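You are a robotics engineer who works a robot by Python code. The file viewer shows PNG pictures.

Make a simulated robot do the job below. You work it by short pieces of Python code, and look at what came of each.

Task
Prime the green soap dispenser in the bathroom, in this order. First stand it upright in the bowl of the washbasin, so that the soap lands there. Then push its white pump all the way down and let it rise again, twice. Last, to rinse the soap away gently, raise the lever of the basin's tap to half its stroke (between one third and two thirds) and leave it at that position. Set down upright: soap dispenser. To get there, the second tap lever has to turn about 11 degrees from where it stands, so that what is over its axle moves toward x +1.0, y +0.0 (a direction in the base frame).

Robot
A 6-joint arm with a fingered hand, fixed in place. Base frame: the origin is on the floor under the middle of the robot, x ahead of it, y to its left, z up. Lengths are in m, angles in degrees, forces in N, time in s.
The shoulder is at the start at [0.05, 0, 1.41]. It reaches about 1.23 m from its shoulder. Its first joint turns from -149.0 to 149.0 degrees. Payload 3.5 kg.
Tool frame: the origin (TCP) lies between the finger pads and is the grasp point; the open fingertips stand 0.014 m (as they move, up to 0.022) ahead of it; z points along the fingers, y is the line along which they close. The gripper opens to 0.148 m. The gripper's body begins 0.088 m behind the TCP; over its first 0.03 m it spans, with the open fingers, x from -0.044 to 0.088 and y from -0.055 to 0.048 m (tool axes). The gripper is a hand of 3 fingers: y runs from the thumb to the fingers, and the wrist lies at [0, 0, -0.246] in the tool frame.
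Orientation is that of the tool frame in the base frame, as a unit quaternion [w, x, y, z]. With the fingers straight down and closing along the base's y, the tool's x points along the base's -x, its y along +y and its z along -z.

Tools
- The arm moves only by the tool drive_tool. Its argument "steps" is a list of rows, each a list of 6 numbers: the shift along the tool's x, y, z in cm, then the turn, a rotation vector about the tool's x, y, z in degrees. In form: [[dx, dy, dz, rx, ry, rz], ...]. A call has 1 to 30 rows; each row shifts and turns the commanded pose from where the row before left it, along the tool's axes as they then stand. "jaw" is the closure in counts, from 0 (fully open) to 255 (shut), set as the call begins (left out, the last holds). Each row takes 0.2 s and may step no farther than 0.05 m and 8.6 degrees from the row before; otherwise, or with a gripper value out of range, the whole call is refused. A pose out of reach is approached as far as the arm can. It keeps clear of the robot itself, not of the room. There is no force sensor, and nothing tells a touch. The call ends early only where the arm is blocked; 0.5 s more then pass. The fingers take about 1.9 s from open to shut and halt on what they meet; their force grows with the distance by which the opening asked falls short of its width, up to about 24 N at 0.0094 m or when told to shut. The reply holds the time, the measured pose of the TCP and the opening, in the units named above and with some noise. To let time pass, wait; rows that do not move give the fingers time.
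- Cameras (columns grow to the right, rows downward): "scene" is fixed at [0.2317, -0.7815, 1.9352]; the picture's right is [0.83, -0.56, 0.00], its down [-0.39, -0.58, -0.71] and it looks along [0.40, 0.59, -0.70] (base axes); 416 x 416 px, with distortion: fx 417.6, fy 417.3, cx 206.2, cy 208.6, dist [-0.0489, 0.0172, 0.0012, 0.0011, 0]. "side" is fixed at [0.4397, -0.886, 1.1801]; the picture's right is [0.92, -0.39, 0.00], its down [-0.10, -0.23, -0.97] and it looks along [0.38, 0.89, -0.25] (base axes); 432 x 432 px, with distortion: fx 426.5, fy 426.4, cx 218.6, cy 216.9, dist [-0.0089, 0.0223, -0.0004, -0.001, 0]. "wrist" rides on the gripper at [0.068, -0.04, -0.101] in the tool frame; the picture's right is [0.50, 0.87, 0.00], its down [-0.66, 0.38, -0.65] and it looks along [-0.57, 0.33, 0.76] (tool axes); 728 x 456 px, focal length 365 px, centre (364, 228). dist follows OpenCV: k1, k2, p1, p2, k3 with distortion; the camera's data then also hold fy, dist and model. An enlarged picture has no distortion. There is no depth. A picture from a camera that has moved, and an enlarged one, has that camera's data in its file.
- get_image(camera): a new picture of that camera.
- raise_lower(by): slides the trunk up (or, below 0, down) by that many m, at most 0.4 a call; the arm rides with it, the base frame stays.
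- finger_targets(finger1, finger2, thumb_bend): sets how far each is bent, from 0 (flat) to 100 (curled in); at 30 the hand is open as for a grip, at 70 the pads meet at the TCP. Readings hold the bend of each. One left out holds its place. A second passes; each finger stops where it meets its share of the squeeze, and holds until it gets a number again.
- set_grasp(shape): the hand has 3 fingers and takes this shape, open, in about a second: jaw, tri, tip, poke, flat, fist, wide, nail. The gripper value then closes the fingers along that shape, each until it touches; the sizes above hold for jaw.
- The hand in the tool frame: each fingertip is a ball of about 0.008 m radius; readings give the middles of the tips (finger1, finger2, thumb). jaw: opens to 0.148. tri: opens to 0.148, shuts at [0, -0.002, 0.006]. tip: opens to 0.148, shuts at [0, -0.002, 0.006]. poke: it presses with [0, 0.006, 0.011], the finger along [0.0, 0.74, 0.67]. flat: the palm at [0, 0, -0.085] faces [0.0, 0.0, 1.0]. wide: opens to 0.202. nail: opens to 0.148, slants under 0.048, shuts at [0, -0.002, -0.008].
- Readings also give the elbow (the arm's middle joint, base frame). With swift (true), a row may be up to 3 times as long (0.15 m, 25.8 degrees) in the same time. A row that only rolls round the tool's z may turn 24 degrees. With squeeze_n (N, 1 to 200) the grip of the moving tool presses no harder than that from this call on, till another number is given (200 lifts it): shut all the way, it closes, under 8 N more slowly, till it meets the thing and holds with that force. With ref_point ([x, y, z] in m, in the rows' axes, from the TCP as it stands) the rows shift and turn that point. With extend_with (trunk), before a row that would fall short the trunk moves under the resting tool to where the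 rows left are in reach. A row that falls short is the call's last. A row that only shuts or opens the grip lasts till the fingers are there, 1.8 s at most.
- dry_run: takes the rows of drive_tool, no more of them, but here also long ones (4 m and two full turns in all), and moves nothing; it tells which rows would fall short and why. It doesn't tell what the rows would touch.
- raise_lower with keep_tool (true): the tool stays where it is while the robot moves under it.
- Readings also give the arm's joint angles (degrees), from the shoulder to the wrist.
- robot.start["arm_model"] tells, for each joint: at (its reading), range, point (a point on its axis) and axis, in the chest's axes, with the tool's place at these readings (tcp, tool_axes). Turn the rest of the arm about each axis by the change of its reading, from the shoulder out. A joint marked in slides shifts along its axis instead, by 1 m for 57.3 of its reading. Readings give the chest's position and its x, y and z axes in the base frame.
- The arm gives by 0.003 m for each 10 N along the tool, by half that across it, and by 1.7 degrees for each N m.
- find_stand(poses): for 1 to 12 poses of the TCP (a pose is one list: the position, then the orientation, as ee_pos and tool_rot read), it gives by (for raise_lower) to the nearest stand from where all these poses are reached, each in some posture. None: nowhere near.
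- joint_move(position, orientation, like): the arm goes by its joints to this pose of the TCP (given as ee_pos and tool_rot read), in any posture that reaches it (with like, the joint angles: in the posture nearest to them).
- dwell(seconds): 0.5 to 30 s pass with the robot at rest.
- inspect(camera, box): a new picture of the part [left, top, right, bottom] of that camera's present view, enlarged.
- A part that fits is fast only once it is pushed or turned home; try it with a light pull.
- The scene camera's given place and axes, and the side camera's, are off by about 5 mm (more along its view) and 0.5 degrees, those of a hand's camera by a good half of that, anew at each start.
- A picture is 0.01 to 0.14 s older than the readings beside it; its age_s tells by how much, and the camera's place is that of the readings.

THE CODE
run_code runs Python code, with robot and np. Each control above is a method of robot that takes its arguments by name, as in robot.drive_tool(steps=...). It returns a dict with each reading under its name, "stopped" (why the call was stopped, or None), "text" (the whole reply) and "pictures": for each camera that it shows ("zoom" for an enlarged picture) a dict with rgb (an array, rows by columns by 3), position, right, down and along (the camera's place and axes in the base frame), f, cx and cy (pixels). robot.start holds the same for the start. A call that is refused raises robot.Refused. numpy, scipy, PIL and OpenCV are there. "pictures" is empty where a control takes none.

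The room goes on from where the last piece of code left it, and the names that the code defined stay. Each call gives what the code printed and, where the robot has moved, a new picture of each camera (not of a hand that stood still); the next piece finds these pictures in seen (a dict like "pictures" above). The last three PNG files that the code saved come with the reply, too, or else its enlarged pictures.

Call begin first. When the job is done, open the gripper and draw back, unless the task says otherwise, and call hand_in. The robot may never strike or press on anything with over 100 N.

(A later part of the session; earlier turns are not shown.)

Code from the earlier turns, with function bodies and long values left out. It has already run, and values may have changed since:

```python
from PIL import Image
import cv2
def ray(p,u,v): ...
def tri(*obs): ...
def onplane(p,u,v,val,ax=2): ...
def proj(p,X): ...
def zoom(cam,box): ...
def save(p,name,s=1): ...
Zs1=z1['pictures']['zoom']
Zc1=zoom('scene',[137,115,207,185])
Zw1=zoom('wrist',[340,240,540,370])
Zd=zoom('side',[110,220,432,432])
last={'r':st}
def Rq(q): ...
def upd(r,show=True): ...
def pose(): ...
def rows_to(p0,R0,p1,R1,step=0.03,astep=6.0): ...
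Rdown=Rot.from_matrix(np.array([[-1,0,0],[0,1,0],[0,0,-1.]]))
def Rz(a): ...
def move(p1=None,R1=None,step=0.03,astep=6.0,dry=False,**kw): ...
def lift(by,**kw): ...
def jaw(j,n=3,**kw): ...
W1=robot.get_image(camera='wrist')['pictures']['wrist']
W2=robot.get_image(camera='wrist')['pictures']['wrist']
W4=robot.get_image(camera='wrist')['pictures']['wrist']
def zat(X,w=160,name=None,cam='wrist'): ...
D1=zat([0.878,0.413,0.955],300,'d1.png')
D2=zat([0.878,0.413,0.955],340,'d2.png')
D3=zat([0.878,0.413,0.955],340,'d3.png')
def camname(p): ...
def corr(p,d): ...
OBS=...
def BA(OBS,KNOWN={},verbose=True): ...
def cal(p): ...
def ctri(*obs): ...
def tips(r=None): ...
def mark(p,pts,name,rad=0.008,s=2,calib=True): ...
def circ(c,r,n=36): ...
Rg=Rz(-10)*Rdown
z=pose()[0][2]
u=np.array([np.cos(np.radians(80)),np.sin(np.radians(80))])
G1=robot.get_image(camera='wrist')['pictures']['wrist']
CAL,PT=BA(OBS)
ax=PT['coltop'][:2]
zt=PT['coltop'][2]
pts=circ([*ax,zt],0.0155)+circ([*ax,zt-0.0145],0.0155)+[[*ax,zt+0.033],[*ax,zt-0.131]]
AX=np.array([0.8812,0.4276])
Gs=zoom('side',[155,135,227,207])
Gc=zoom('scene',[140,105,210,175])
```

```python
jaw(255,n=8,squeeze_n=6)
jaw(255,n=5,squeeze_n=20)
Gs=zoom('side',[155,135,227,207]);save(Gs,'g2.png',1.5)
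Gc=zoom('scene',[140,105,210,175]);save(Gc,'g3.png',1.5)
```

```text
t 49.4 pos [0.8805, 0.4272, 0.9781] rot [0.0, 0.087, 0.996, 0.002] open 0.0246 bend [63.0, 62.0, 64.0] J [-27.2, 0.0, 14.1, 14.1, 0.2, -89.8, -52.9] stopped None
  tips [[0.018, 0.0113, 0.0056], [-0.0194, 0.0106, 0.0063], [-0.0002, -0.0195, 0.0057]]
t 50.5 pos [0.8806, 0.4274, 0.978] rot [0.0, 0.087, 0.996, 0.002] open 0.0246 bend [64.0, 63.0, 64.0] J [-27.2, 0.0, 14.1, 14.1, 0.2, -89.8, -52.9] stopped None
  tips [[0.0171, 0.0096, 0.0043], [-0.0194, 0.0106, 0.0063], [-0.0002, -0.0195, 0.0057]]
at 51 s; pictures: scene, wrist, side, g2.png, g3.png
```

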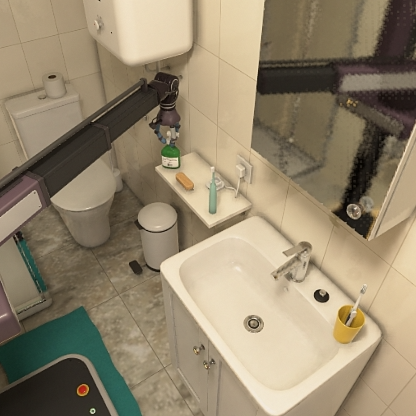

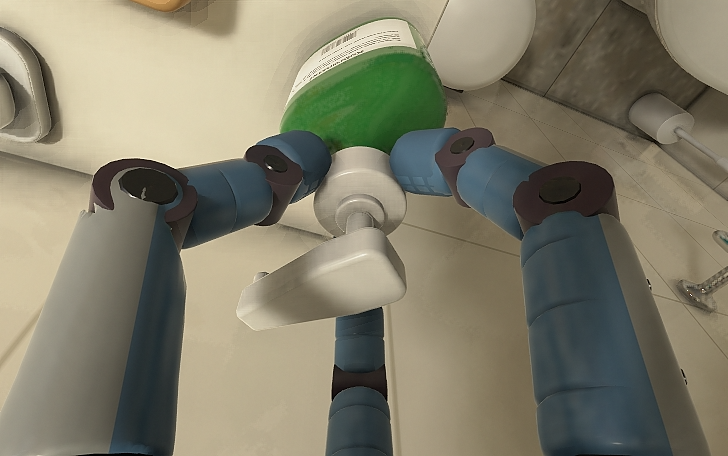

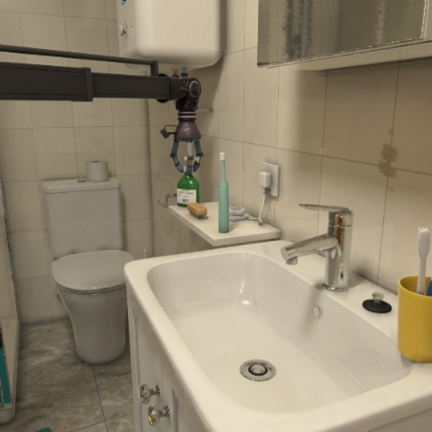

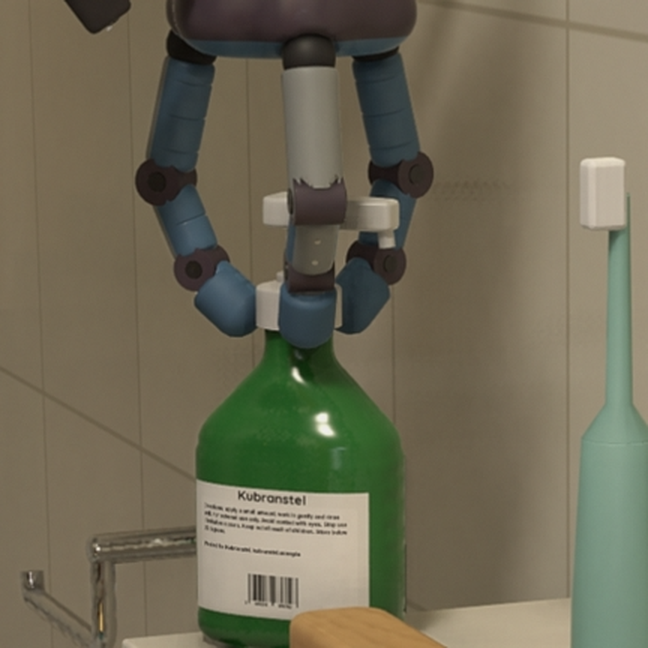

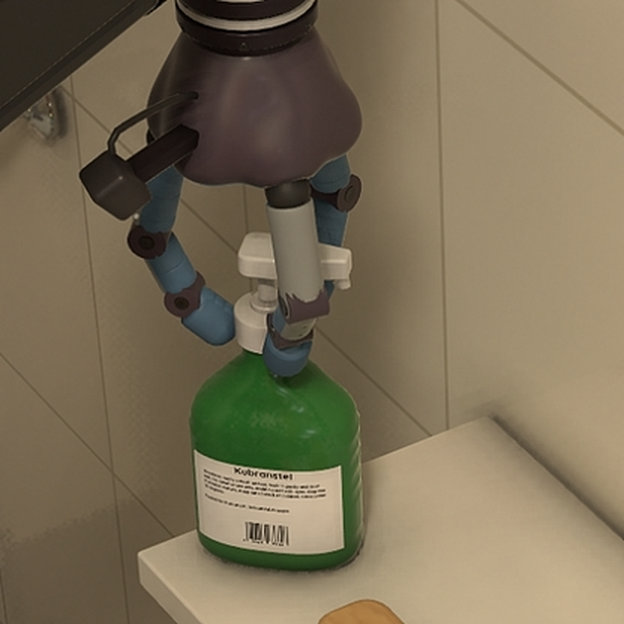

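```python
Wg0=robot.get_image(camera='wrist')['pictures']['wrist']
lift(0.012)
print(last['r']['fingertips'])
Gs=zoom('side',[145,135,235,225]);save(Gs,'g2.png',1.5)
Gc=zoom('side',[130,40,230,140]);save(Gc,'g3.png',1.5)
```

```text
t 51.5 pos [0.8811, 0.4273, 0.9925] rot [0.0, 0.087, 0.996, 0.002] open 0.0246 bend [64.0, 63.0, 64.0] J [-27.2, 0.0, 14.1, 14.1, 0.2, -89.8, -52.9] stopped None
[[0.0171, 0.0096, 0.0043], [-0.0178, 0.0108, 0.0062], [0.0004, -0.019, 0.0067]]
at 52 s; pictures: scene, wrist, side, g2.png, g3.png
```

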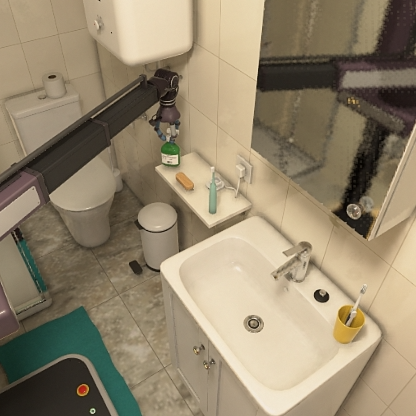

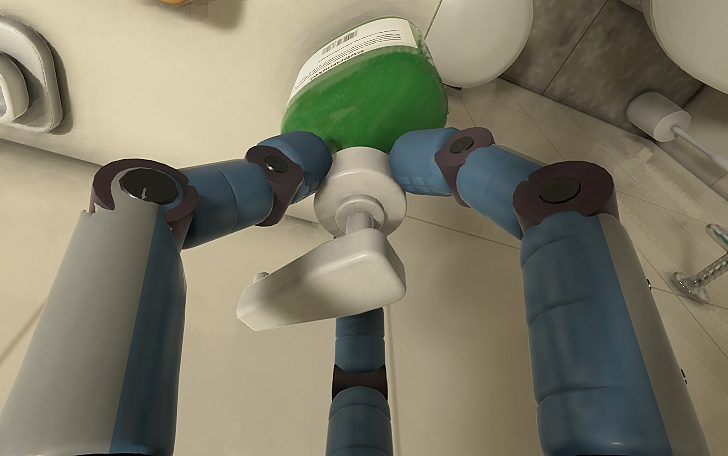

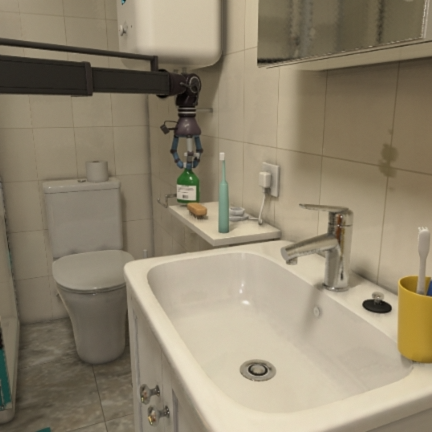

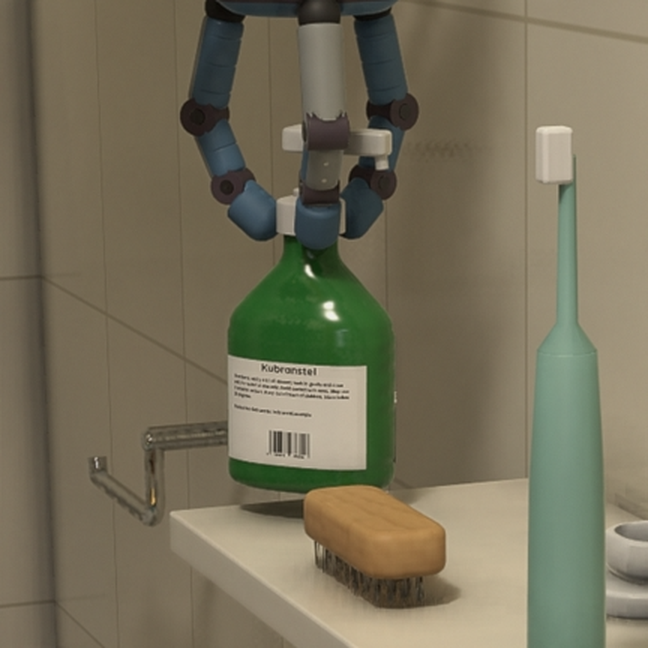

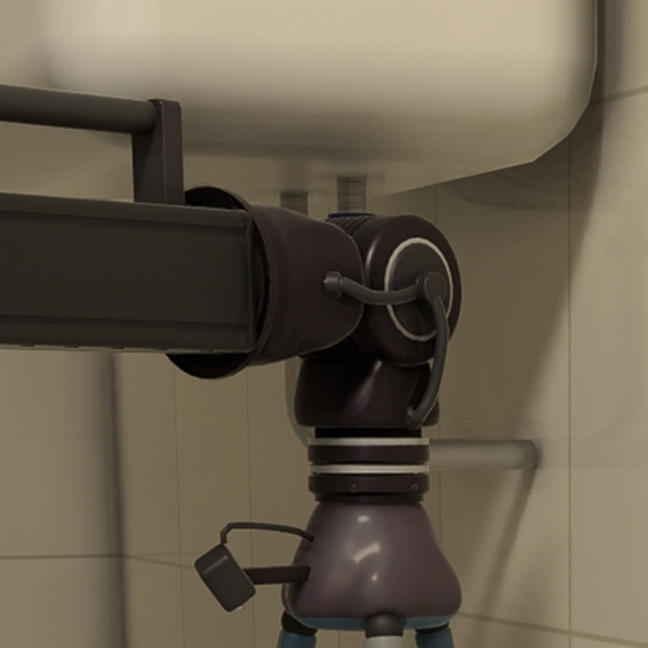

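```python
print('brush ends',onplane(cal(W4),368,220,0.88),onplane(cal(W4),280,210,0.88))
z=pose()[0][2]
move([0.79,0.415,z],Rg,step=0.010)
move([0.69,0.33,z],Rg,step=0.015)
lift(1.035-pose()[0][2])
print(last['r']['fingertips'])
```

```text
brush ends [0.8546 0.3371 0.88  ] [0.8577 0.2433 0.88  ]
t 54.0 pos [0.7891, 0.4156, 0.9924] rot [0.001, 0.087, 0.996, 0.002] open 0.0244 bend [64.0, 63.0, 63.0] J [-29.3, 0.0, 11.6, 11.6, 0.2, -89.8, -50.8] stopped None
t 56.7 pos [0.689, 0.3303, 0.9926] rot [-0.002, 0.091, 0.996, -0.001] open 0.0245 bend [64.0, 63.0, 63.0] J [-27.3, 0.0, 8.0, 8.0, 0.0, -90.2, -52.3] stopped None
t 57.8 pos [0.6888, 0.3303, 1.0352] rot [-0.002, 0.091, 0.996, -0.001] open 0.0245 bend [64.0, 63.0, 63.0] J [-27.3, 0.0, 8.0, 8.0, 0.0, -90.2, -52.3] stopped None
[[0.0171, 0.0096, 0.0043], [-0.0182, 0.0101, 0.0057], [0.0004, -0.019, 0.0067]]
at 58 s; pictures: scene, wrist, side
```

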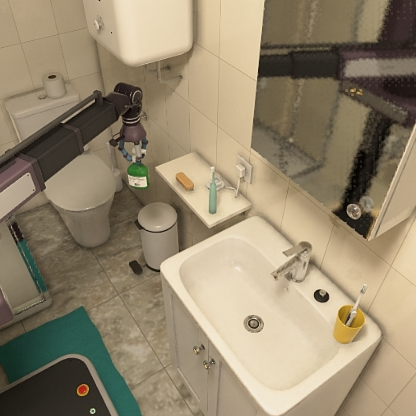

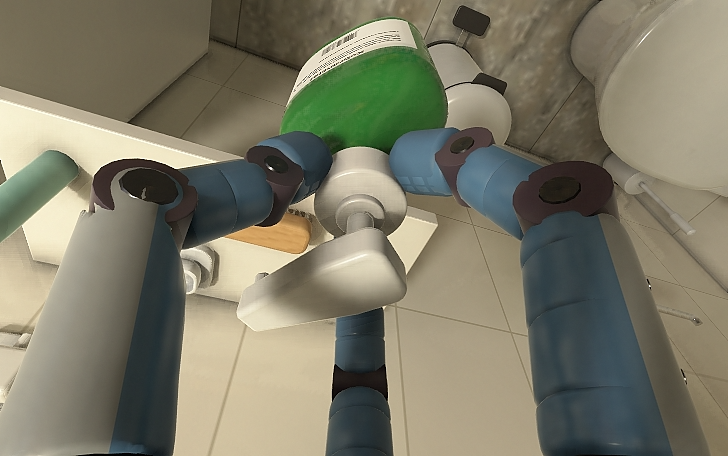

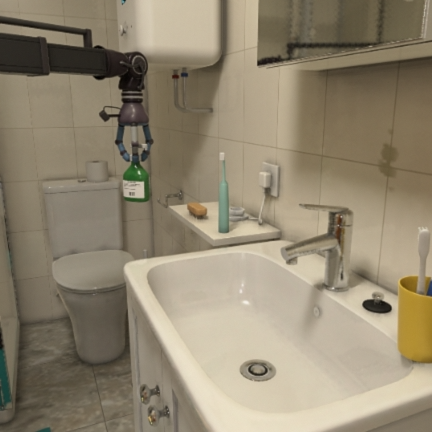

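```python
def grid(p,name,zf=0.705,s=1.5):
    im=np.ascontiguousarray(p['rgb']).astype(float); g=im.mean(2); 
    cl=cv2.createCLAHE(4.0,(4,4)).apply(g.astype(np.uint8)); im=cv2.resize(cv2.cvtColor(cl,cv2.COLOR_GRAY2RGB),None,fx=s,fy=s)
    q=cal(p)
    for x in np.arange(0.66,0.881,0.04):
        for y in np.arange(-0.48,-0.07,0.04):
            uv=proj(q,[x,y,zf])*s; cv2.circle(im,(int(uv[0]),int(uv[1])),2,(255,0,0),-1)
            if abs(x-0.66)<1e-6: cv2.putText(im,'%.2f'%y,(int(uv[0]),int(uv[1])),0,0.4,(0,0,255))
            if abs(y+0.08)<1e-6: cv2.putText(im,'%.2f'%x,(int(uv[0]),int(uv[1])),0,0.4,(0,120,0))
    Image.fromarray(im).save(name)
grid(W1,'f1.png');grid(W2,'f2.png');grid(Zd,'f3.png',s=2)
```

```text
at 58 s; pictures: f1.png, f2.png, f3.png
```

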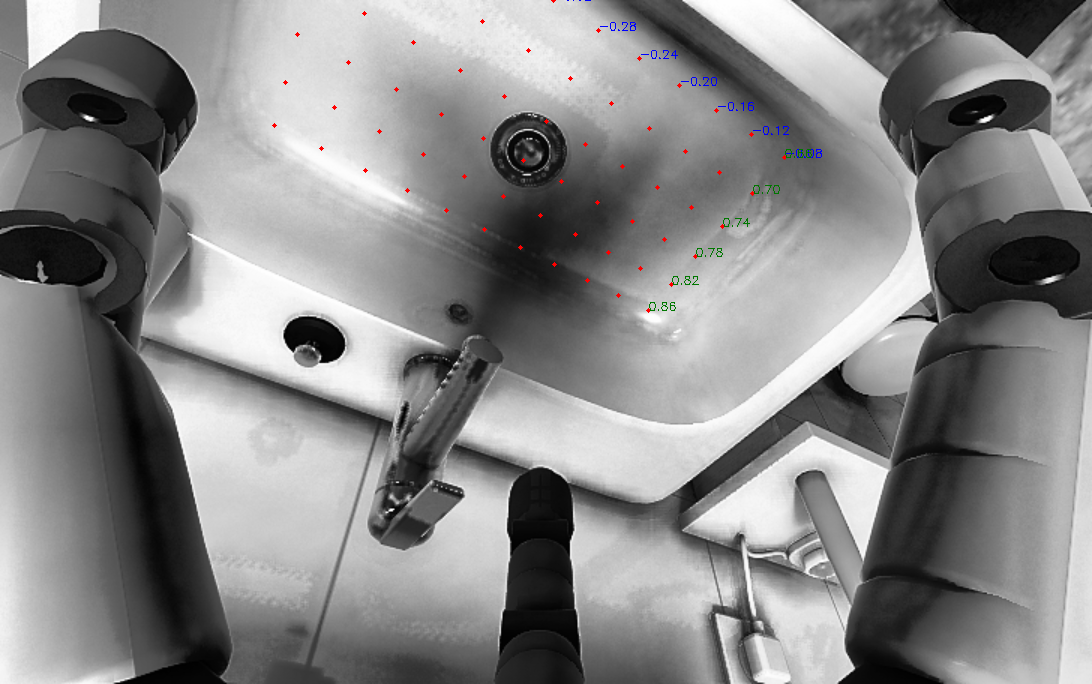

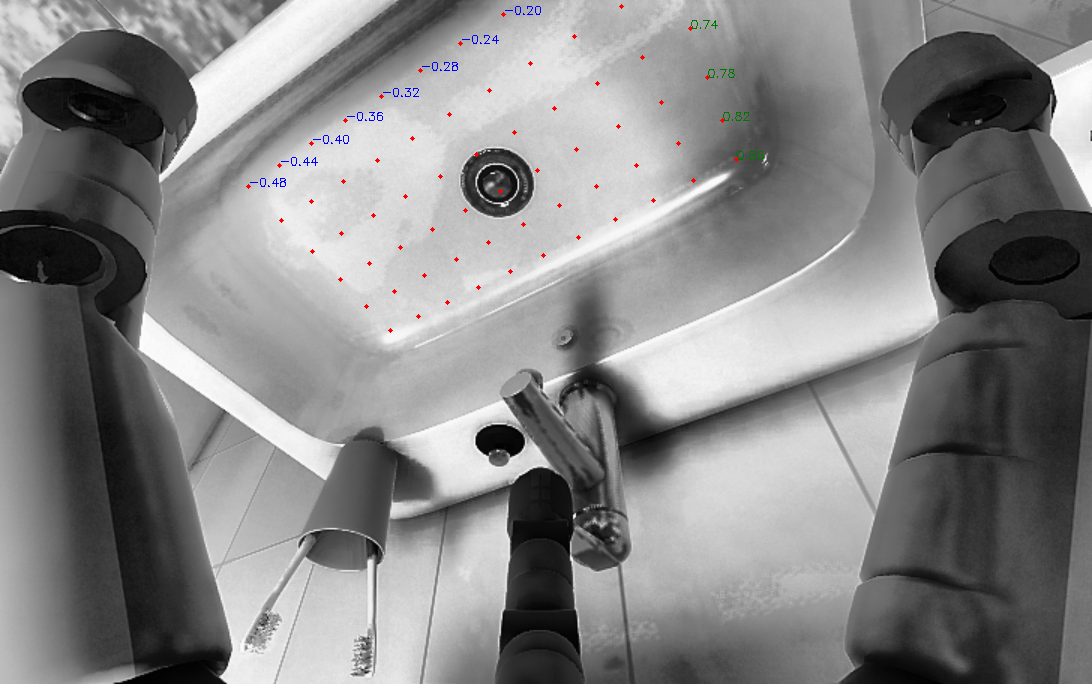

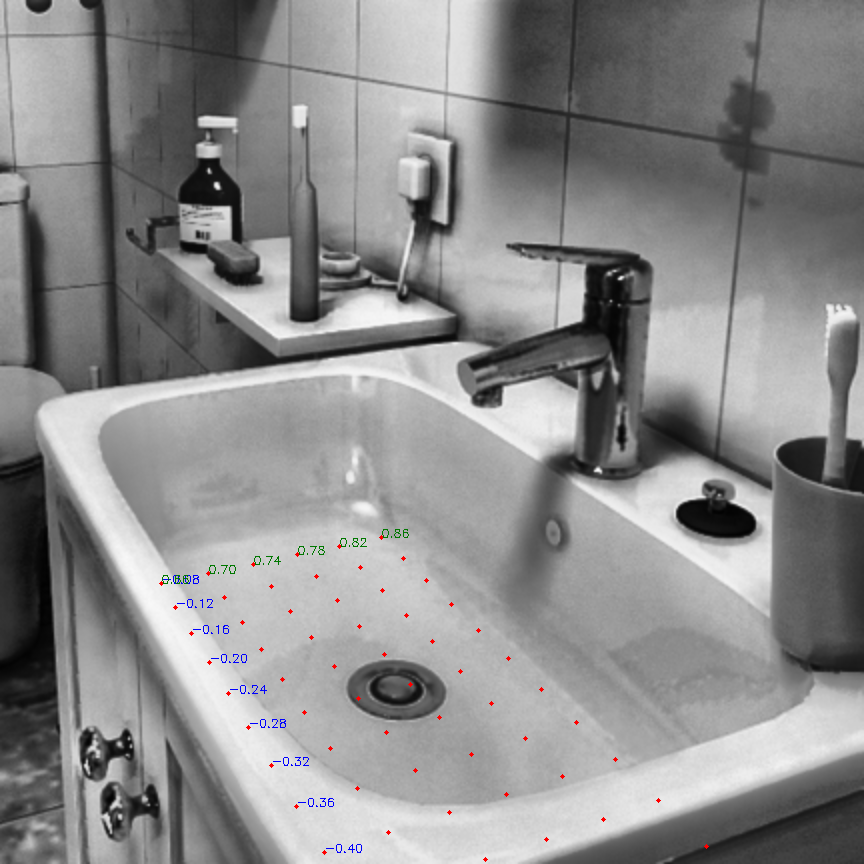

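```python
Rp=Rz(-48)*Rdown
z=pose()[0][2]
move([0.70,0.0,z],Rz(-35)*Rdown,step=0.02)
move([0.755,-0.175,z],Rp,step=0.015)
upd(robot.dwell(seconds=0.5))
print(last['r']['fingertips'])
```

```text
t 61.7 pos [0.7018, -0.0015, 1.035] rot [0.003, 0.299, 0.954, 0.001] open 0.0238 bend [64.0, 63.0, 64.0] J [0.2, 0.0, 6.0, 6.0, 0.0, -89.7, -55.5] stopped None
t 64.9 pos [0.7546, -0.1754, 1.0351] rot [0.0, 0.407, 0.913, -0.001] open 0.0238 bend [64.0, 63.0, 64.0] J [13.9, 0.0, 8.2, 8.2, 0.0, -90.0, -55.8] stopped None
t 65.4 pos [0.7547, -0.1753, 1.0351] rot [0.001, 0.407, 0.913, -0.001] open 0.0241 bend [64.0, 63.0, 64.0] J [13.9, 0.0, 8.2, 8.2, 0.0, -89.9, -55.8] stopped None
[[0.0171, 0.0096, 0.0043], [-0.018, 0.011, 0.0058], [0.0004, -0.019, 0.0067]]
at 65 s; pictures: scene, wrist, side
```

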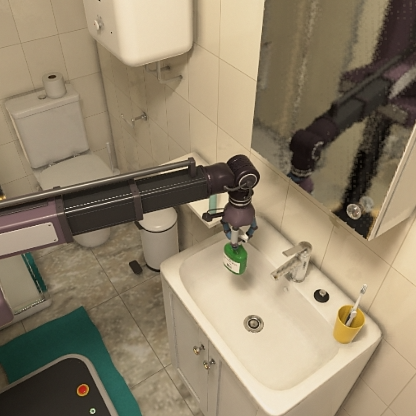

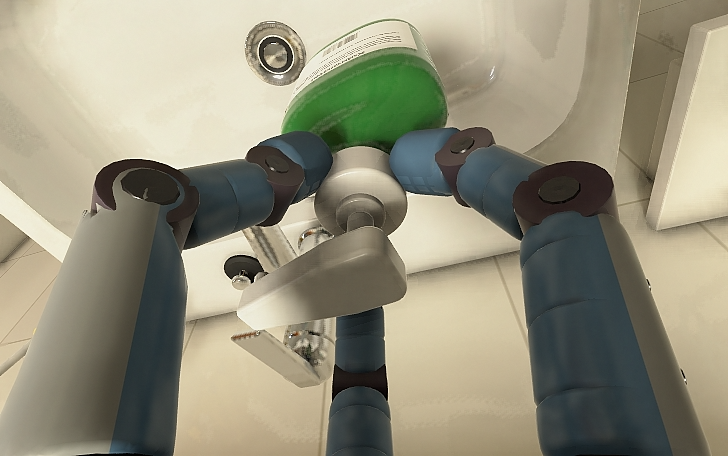

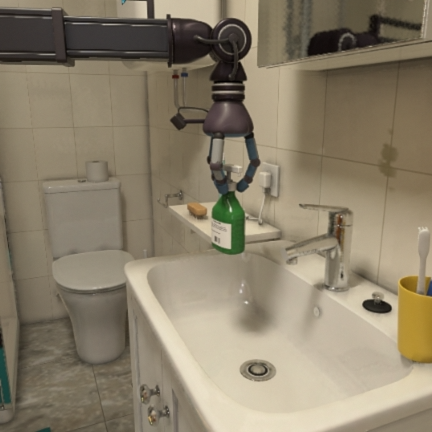

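```python
lift(-0.09); lift(0.865-pose()[0][2])
upd(robot.dwell(seconds=0.5))
L1=robot.get_image(camera='wrist')['pictures']['wrist']
Ls=zoom('side',[170,230,300,360]);save(Ls,'l1.png',2)
```

```text
t 67.1 pos [0.7539, -0.1742, 0.9458] rot [0.001, 0.407, 0.913, -0.001] open 0.0242 bend [64.0, 63.0, 64.0] J [13.9, 0.0, 8.2, 8.2, -0.1, -89.9, -55.8] stopped None
t 68.7 pos [0.7544, -0.1755, 0.8625] rot [0.001, 0.407, 0.913, -0.001] open 0.0242 bend [64.0, 63.0, 64.0] J [13.9, 0.0, 8.2, 8.2, 0.0, -89.9, -55.7] stopped None
t 69.2 pos [0.7544, -0.1755, 0.8625] rot [0.001, 0.407, 0.913, -0.001] open 0.0242 bend [64.0, 63.0, 64.0] J [13.9, 0.0, 8.2, 8.2, 0.0, -89.9, -55.7] stopped None
at 69 s; pictures: scene, wrist, side, l1.png
```

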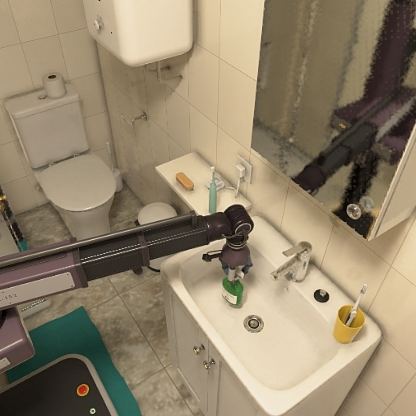

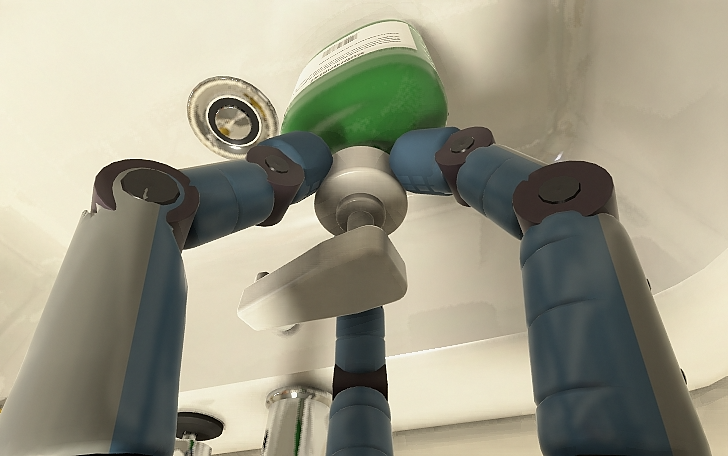

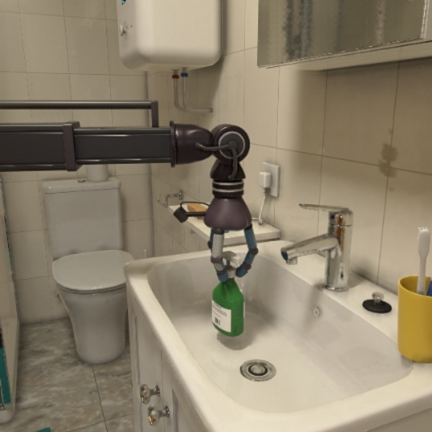

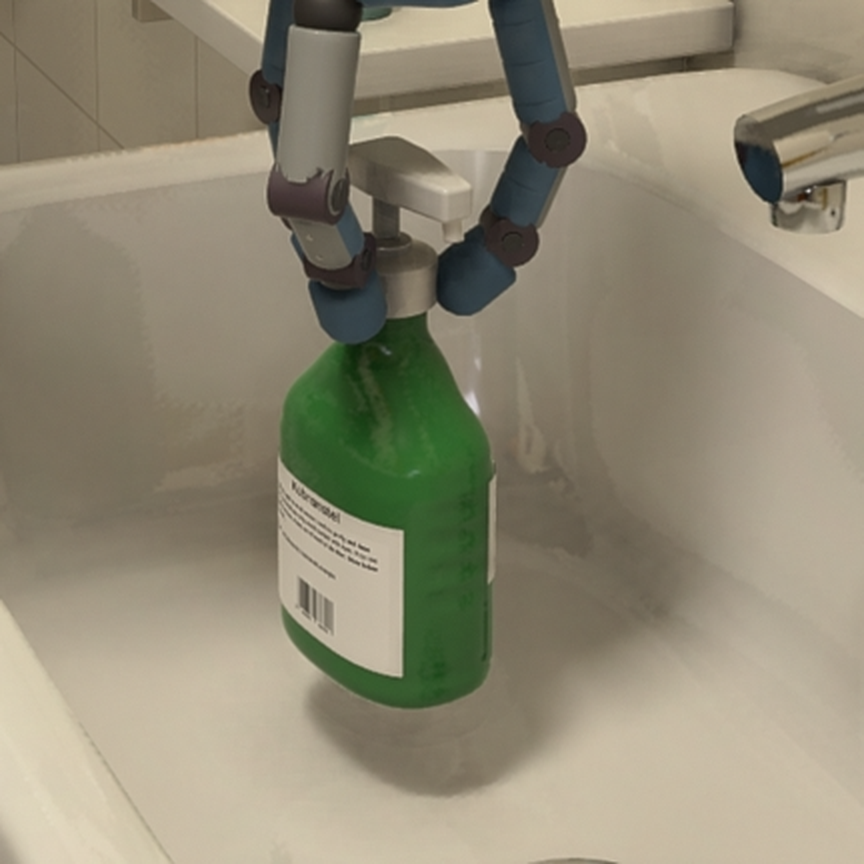

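```python
def shift(a,b,box):
    l,t,r_,bt=box
    A=cv2.cvtColor(np.ascontiguousarray(a),cv2.COLOR_RGB2GRAY).astype(np.float32);B=cv2.cvtColor(np.ascontiguousarray(b),cv2.COLOR_RGB2GRAY).astype(np.float32)
    m=cv2.matchTemplate(B,A[t:bt,l:r_],cv2.TM_CCOEFF_NORMED);_,mx,_,(x,y)=cv2.minMaxLoc(m)
    def sub(v0,v1,v2): return 0.5*(v0-v2)/(v0-2*v1+v2)
    dx=sub(*m[y,x-1:x+2]) if 0<x<m.shape[1]-1 else 0; dy=sub(*m[y-1:y+2,x]) if 0<y<m.shape[0]-1 else 0
    return round(float(x+dx-l),2),round(float(y+dy-t),2),round(mx,2)
def probe():
    w=robot.get_image(camera='wrist')['pictures']['wrist'];s=zoom('side',[170,230,300,360])
    print('   z',pose()[0][2],'wrist label',shift(L1['rgb'],w['rgb'],(320,28,400,60)),'head',shift(L1['rgb'],w['rgb'],(335,195,385,240)),'side label',shift(Ls['rgb'],s['rgb'],(140,280,205,345)))
    return s
lift(0.841-pose()[0][2]); s=probe()
lift(-0.004); s=probe()
save(s,'l1.png',2)
```

```text
t 70.3 pos [0.7551, -0.1737, 0.8421] rot [0.001, 0.407, 0.913, -0.001] open 0.0242 bend [64.0, 63.0, 64.0] J [13.9, 0.0, 8.2, 8.2, 0.0, -89.9, -55.7] stopped None
   z 0.8421 wrist label (0.03, 0.01, 0.98) head (0.01, -0.02, 0.99) side label (0.37, 31.5, 0.9)
t 71.3 pos [0.7554, -0.174, 0.8371] rot [0.001, 0.407, 0.913, -0.001] open 0.0242 bend [64.0, 63.0, 64.0] J [13.9, 0.0, 8.2, 8.2, 0.0, -89.9, -55.7] stopped None
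   z 0.8371 wrist label (0.03, 0.01, 0.96) head (0.01, -0.03, 0.99) side label (0.27, 38.07, 0.9)
at 71 s; pictures: scene, wrist, side, l1.png
```

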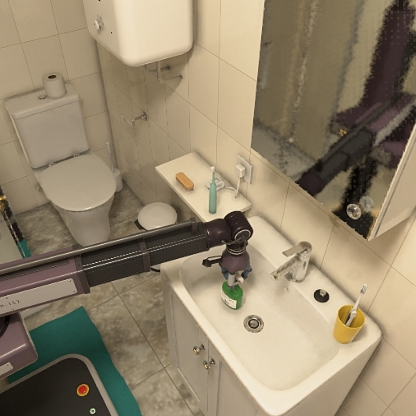

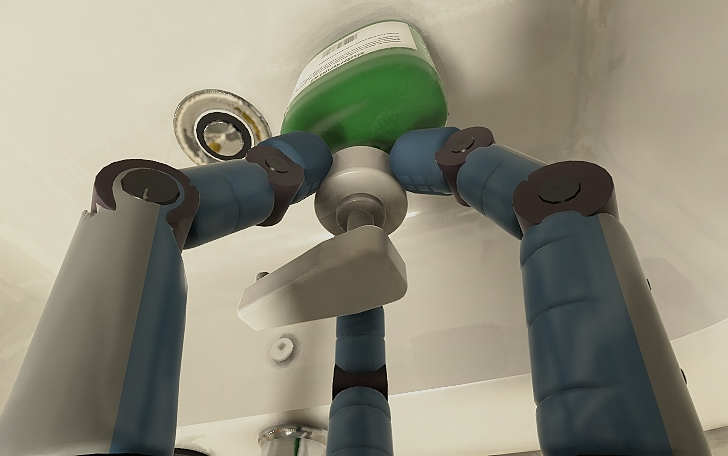

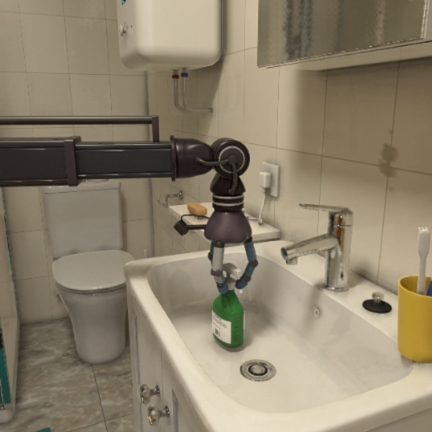

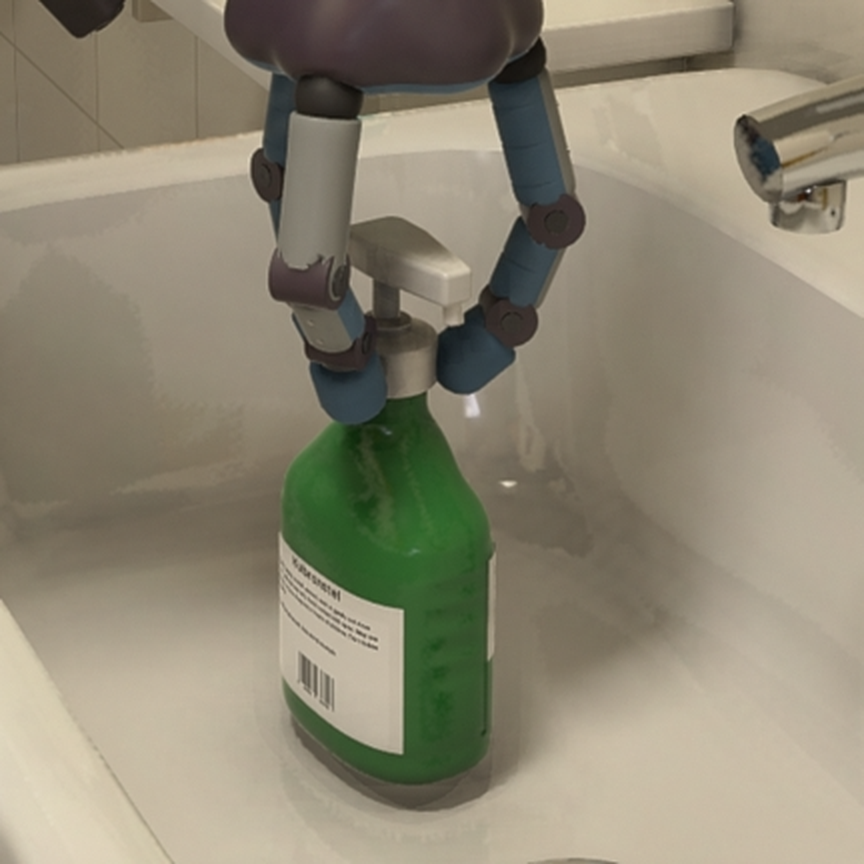

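```python
prev=38.07
for i in range(5):
    z0=pose()[0][2]
    lift(-0.003); s=probe()
    w=robot.get_image(camera='wrist')['pictures']['wrist']
    sh=shift(L1['rgb'],w['rgb'],(335,195,385,240)); sl=shift(L1['rgb'],w['rgb'],(320,28,400,60)); cur=shift(Ls['rgb'],s['rgb'],(140,280,205,345))[1]
    if max(abs(sh[0]),abs(sh[1]),abs(sl[0]),abs(sl[1]))>0.4 or cur-prev<2.0: break
    prev=cur
save(s,'l1.png',2)
```

```text
t 72.2 pos [0.7534, -0.1749, 0.8359] rot [0.001, 0.407, 0.913, -0.001] open 0.0242 bend [64.0, 63.0, 64.0] J [13.9, 0.0, 8.2, 8.2, 0.0, -89.9, -55.8] stopped None
   z 0.8359 wrist label (0.15, 0.01, 0.92) head (0.05, 0.12, 0.96) side label (-1.2, 42.19, 0.91)
t 73.1 pos [0.7542, -0.1744, 0.8325] rot [0.001, 0.407, 0.913, -0.001] open 0.0242 bend [64.0, 63.0, 64.0] J [13.9, 0.0, 8.2, 8.2, 0.0, -89.9, -55.8] stopped None
   z 0.8325 wrist label (0.18, 0.01, 0.91) head (0.04, 0.11, 0.96) side label (-0.95, 46.81, 0.92)
t 74.0 pos [0.7536, -0.1751, 0.8294] rot [0.001, 0.407, 0.913, -0.001] open 0.0245 bend [64.0, 63.0, 64.0] J [13.9, 0.0, 8.2, 8.2, -0.1, -89.9, -55.8] stopped None
   z 0.8294 wrist label (-0.9, 1.03, 0.81) head (-0.17, 1.7, 0.9) side label (-0.99, 50.58, 0.92)
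at 74 s; pictures: scene, wrist, side, l1.png
```

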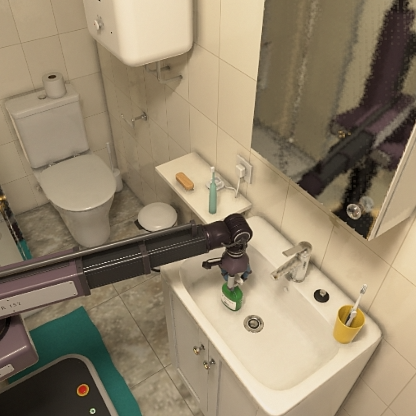

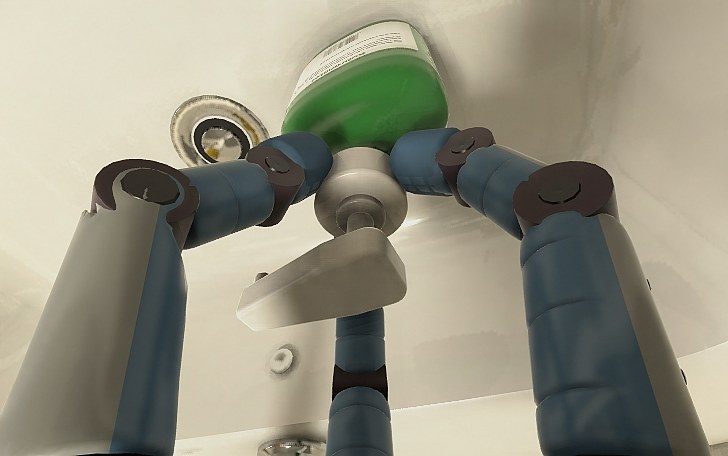

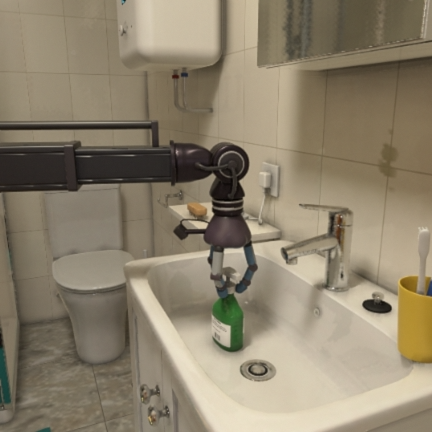

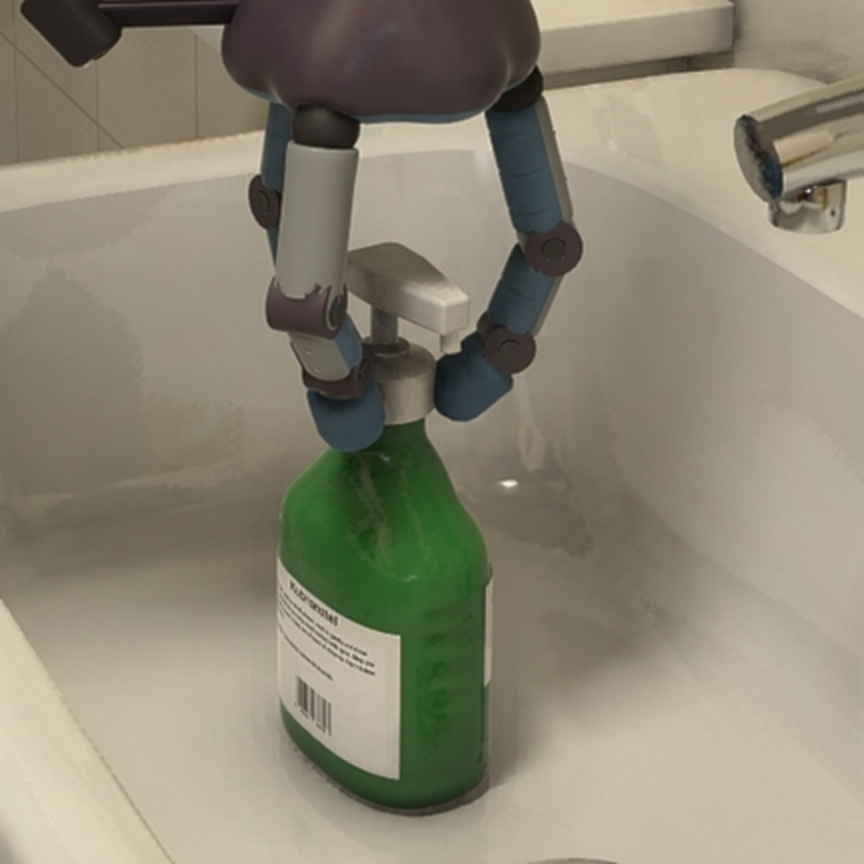

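```python
jaw(255,n=3,squeeze_n=4)
jaw(195,n=4); s=probe()
jaw(170,n=4); s=probe()
upd(robot.dwell(seconds=1.0)); s=probe()
save(s,'l1.png',2)
```

```text
t 75.2 pos [0.7535, -0.175, 0.8294] rot [0.001, 0.407, 0.913, -0.001] open 0.0251 bend [63.0, 63.0, 64.0] J [13.9, 0.0, 8.2, 8.2, 0.0, -89.9, -55.8] stopped None
  tips [[0.0176, 0.0116, 0.0065], [-0.0187, 0.0108, 0.0056], [-0.0005, -0.0199, 0.006]]
t 77.4 pos [0.7535, -0.1749, 0.8296] rot [0.001, 0.407, 0.913, -0.001] open 0.0359 bend [61.0, 61.0, 60.0] J [13.9, 0.0, 8.2, 8.2, 0.0, -89.9, -55.8] stopped None
  tips [[0.0218, 0.013, 0.0064], [-0.022, 0.013, 0.0062], [0.0006, -0.0268, 0.006]]
   z 0.8296 wrist label (-0.23, 0.95, 0.81) head (-1.75, 4.8, 0.8) side label (-1.09, 50.3, 0.93)
t 79.0 pos [0.7535, -0.1749, 0.8296] rot [0.001, 0.407, 0.913, -0.001] open 0.0496 bend [57.0, 57.0, 56.0] J [13.9, 0.0, 8.2, 8.2, 0.0, -89.9, -55.8] stopped None
  tips [[0.0284, 0.0163, 0.0062], [-0.028, 0.0153, 0.0059], [-0.0004, -0.0323, 0.0058]]
   z 0.8296 wrist label (-0.3, 0.95, 0.8) head (-1.82, 4.71, 0.8) side label (-1.09, 50.3, 0.93)
t 80.0 pos [0.7535, -0.1749, 0.8296] rot [0.001, 0.407, 0.913, -0.001] open 0.0496 bend [57.0, 57.0, 56.0] J [13.9, 0.0, 8.2, 8.2, 0.0, -89.9, -55.8] stopped None
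   z 0.8296 wrist label (-0.3, 0.94, 0.8) head (-1.78, 4.71, 0.8) side label (-1.09, 50.3, 0.93)
at 80 s; pictures: scene, wrist, side, l1.png
```

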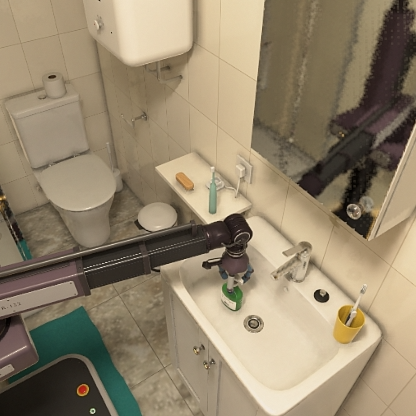

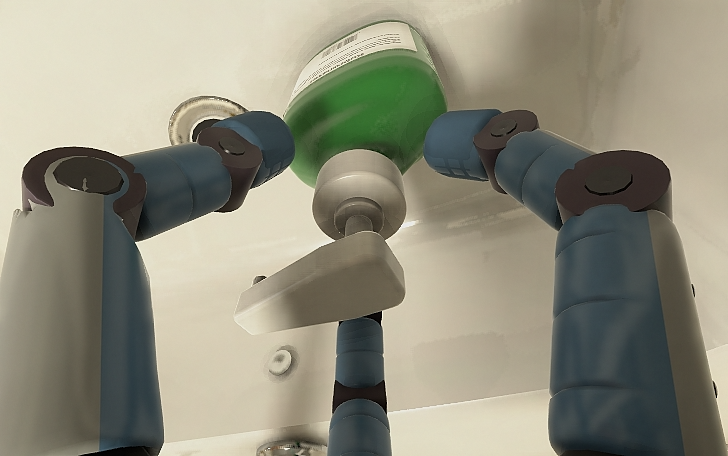

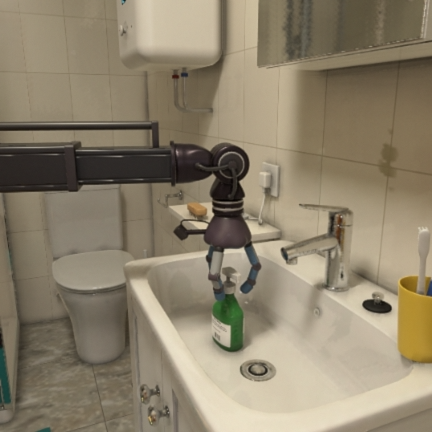

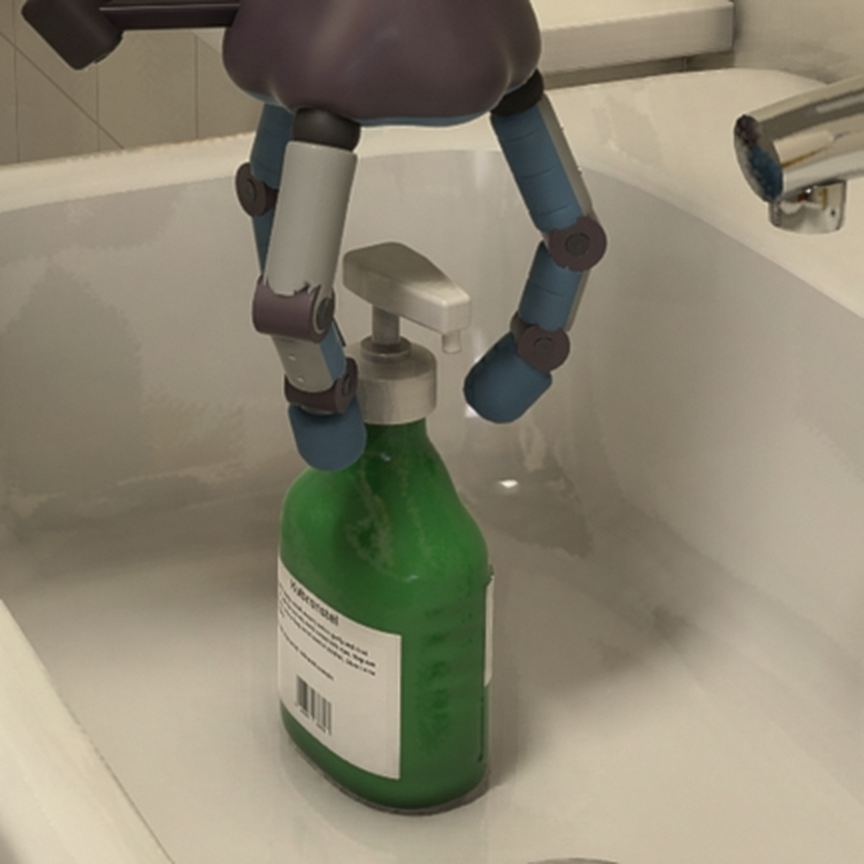

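```python
Wrel=robot.get_image(camera='wrist')['pictures']['wrist']; Prel=pose()
jaw(120,n=4,squeeze_n=200)
lift(0.085)
upd(robot.dwell(seconds=0.5))
E1=zat([0.754,-0.175,0.85],240,'e1.png')
Es=zoom('side',[190,250,262,322]);save(Es,'e2.png',2)
Ec=zoom('scene',[197,245,267,315]);save(Ec,'e3.png',2)
```

```text
t 81.5 pos [0.7535, -0.1749, 0.8296] rot [0.001, 0.407, 0.913, -0.001] open 0.0778 bend [49.0, 49.0, 49.0] J [13.9, 0.0, 8.2, 8.2, 0.0, -89.9, -55.8] stopped None
  tips [[0.0421, 0.0225, 0.0067], [-0.0409, 0.0229, 0.0063], [-0.0003, -0.0468, 0.0064]]
t 82.9 pos [0.7541, -0.1738, 0.915] rot [0.001, 0.407, 0.913, -0.001] open 0.0778 bend [49.0, 49.0, 49.0] J [13.9, 0.0, 8.2, 8.2, -0.1, -89.9, -55.8] stopped None
t 83.4 pos [0.7546, -0.1735, 0.914] rot [0.001, 0.407, 0.913, -0.001] open 0.0778 bend [49.0, 49.0, 49.0] J [13.9, 0.0, 8.2, 8.2, 0.0, -89.9, -55.8] stopped None
at 83 s; pictures: scene, wrist, side, e1.png, e2.png, e3.png
```

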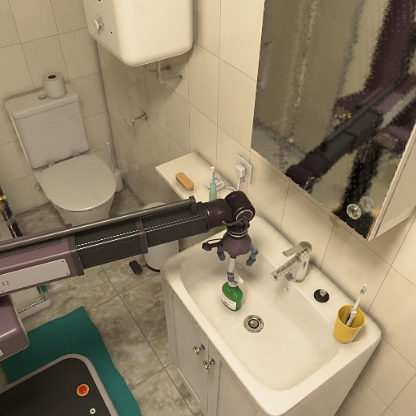

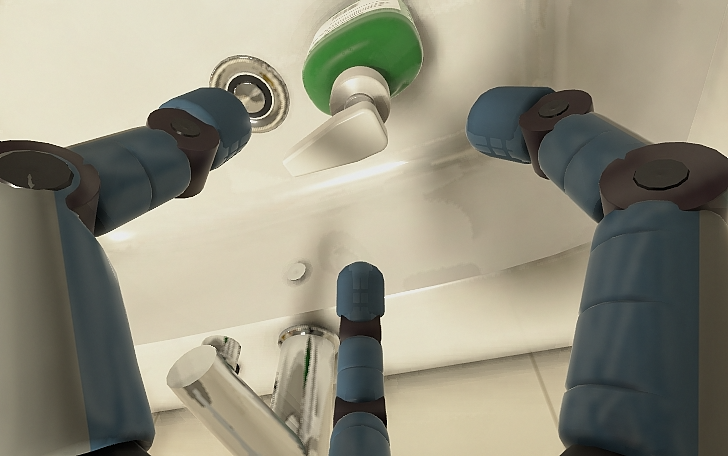

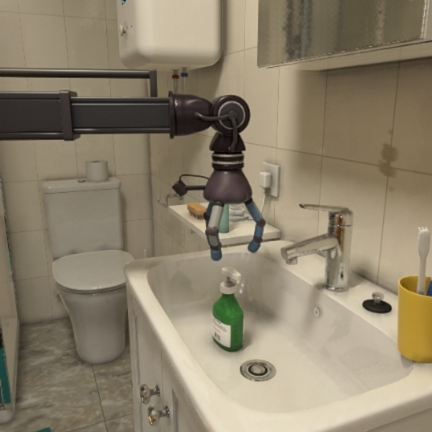

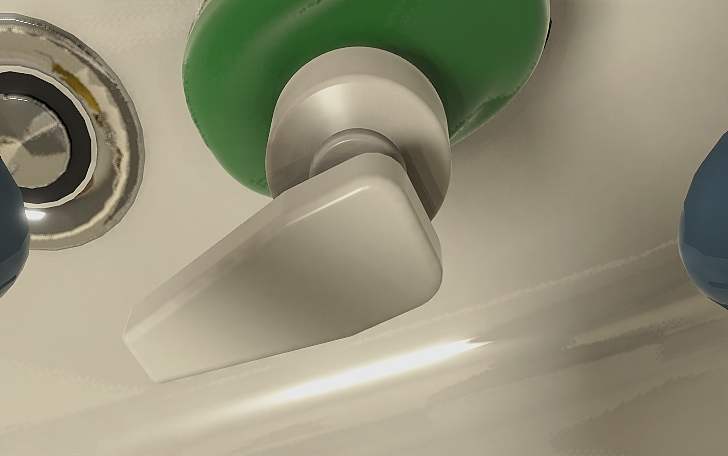

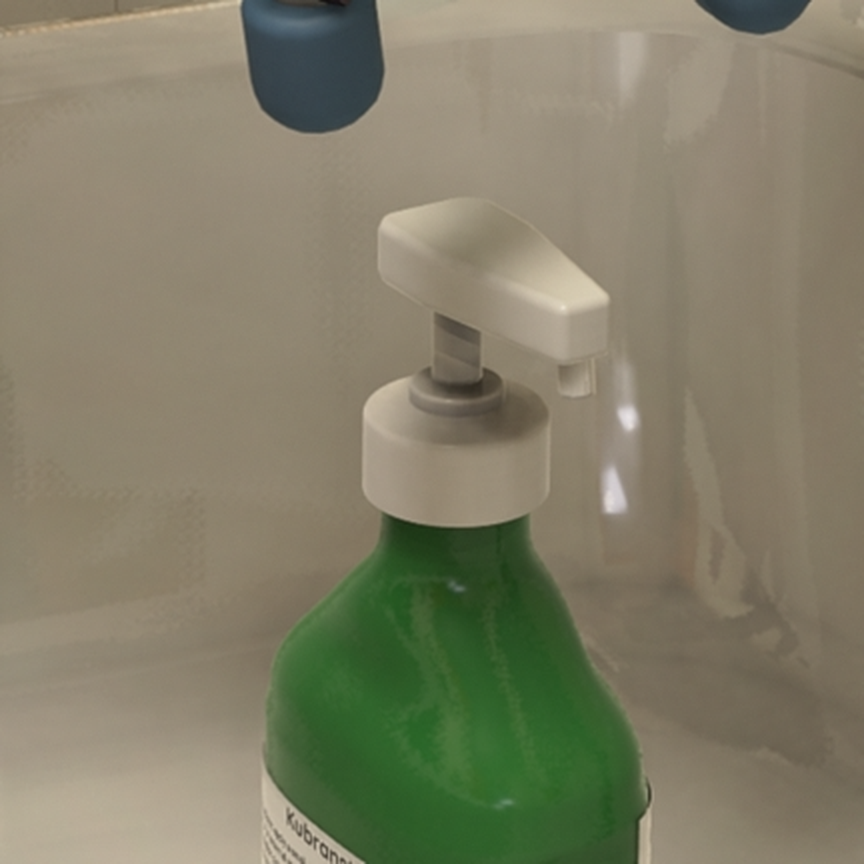

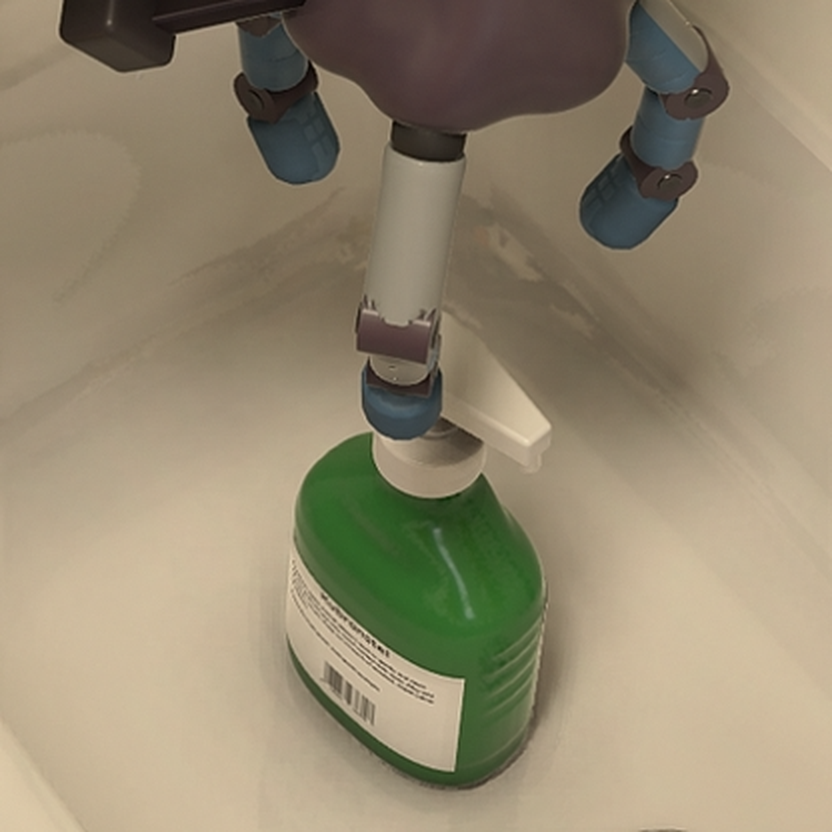

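```python
print('collar top',ctri((E1,359,155),(Es,228.5,205),(Wrel,358.5,203)))
print('nozzle',ctri((Es,288,197),(Ec,266,234),(Wrel,260,278)))
r=upd(robot.set_grasp(shape='poke'));print(r['text'])
Es2=zoom('side',[170,190,290,310]);mark(Es2,list(tips()),'e2.png',s=2)
Ec2=zoom('scene',[187,225,287,325]);mark(Ec2,list(tips()),'e3.png',s=2)
```

```text
collar top (array([ 0.7546, -0.1746,  0.835 ]), [0.001, 0.0008, 0.0016])
nozzle (array([ 0.7603, -0.2098,  0.8512]), [0.0005, 0.0007, 0.0006])
t 85.0 pos [0.7546, -0.1735, 0.9141] rot [0.001, 0.407, 0.913, -0.001] open 0.0001 bend [77.0, 78.0, 92.0] J [13.9, 0.0, 8.2, 8.2, 0.0, -89.9, -55.8] stopped None
clock: 85.0
ee_pos: [0.7546, -0.1735, 0.9141]
tool_rot: [0.001, 0.407, 0.913, -0.001]
opening: 0.0001
shape: poke
bend: [77.0, 78.0, 92.0]
fingertips: [[0.0155, 0.0089, -0.0299], [-0.0153, 0.0095, -0.0309], [0.0002, 0.0026, 0.0058]]
joint angles: [13.9, 0.0, 8.2, 8.2, 0.0, -89.9, -55.8]
elbow: [0.6564, -0.1508, 1.1597]
trunk travel left (down, up): [-0.674, 0.296]
chest position: [-0.0006, 0.0001, 1.1592]
chest axes: [[1.0, 0.0, 0.0], [0.0, 1.0, 0.0], [0.0, 0.0, 1.0]]
at 85 s; pictures: scene, wrist, side, e2.png, e3.png
```

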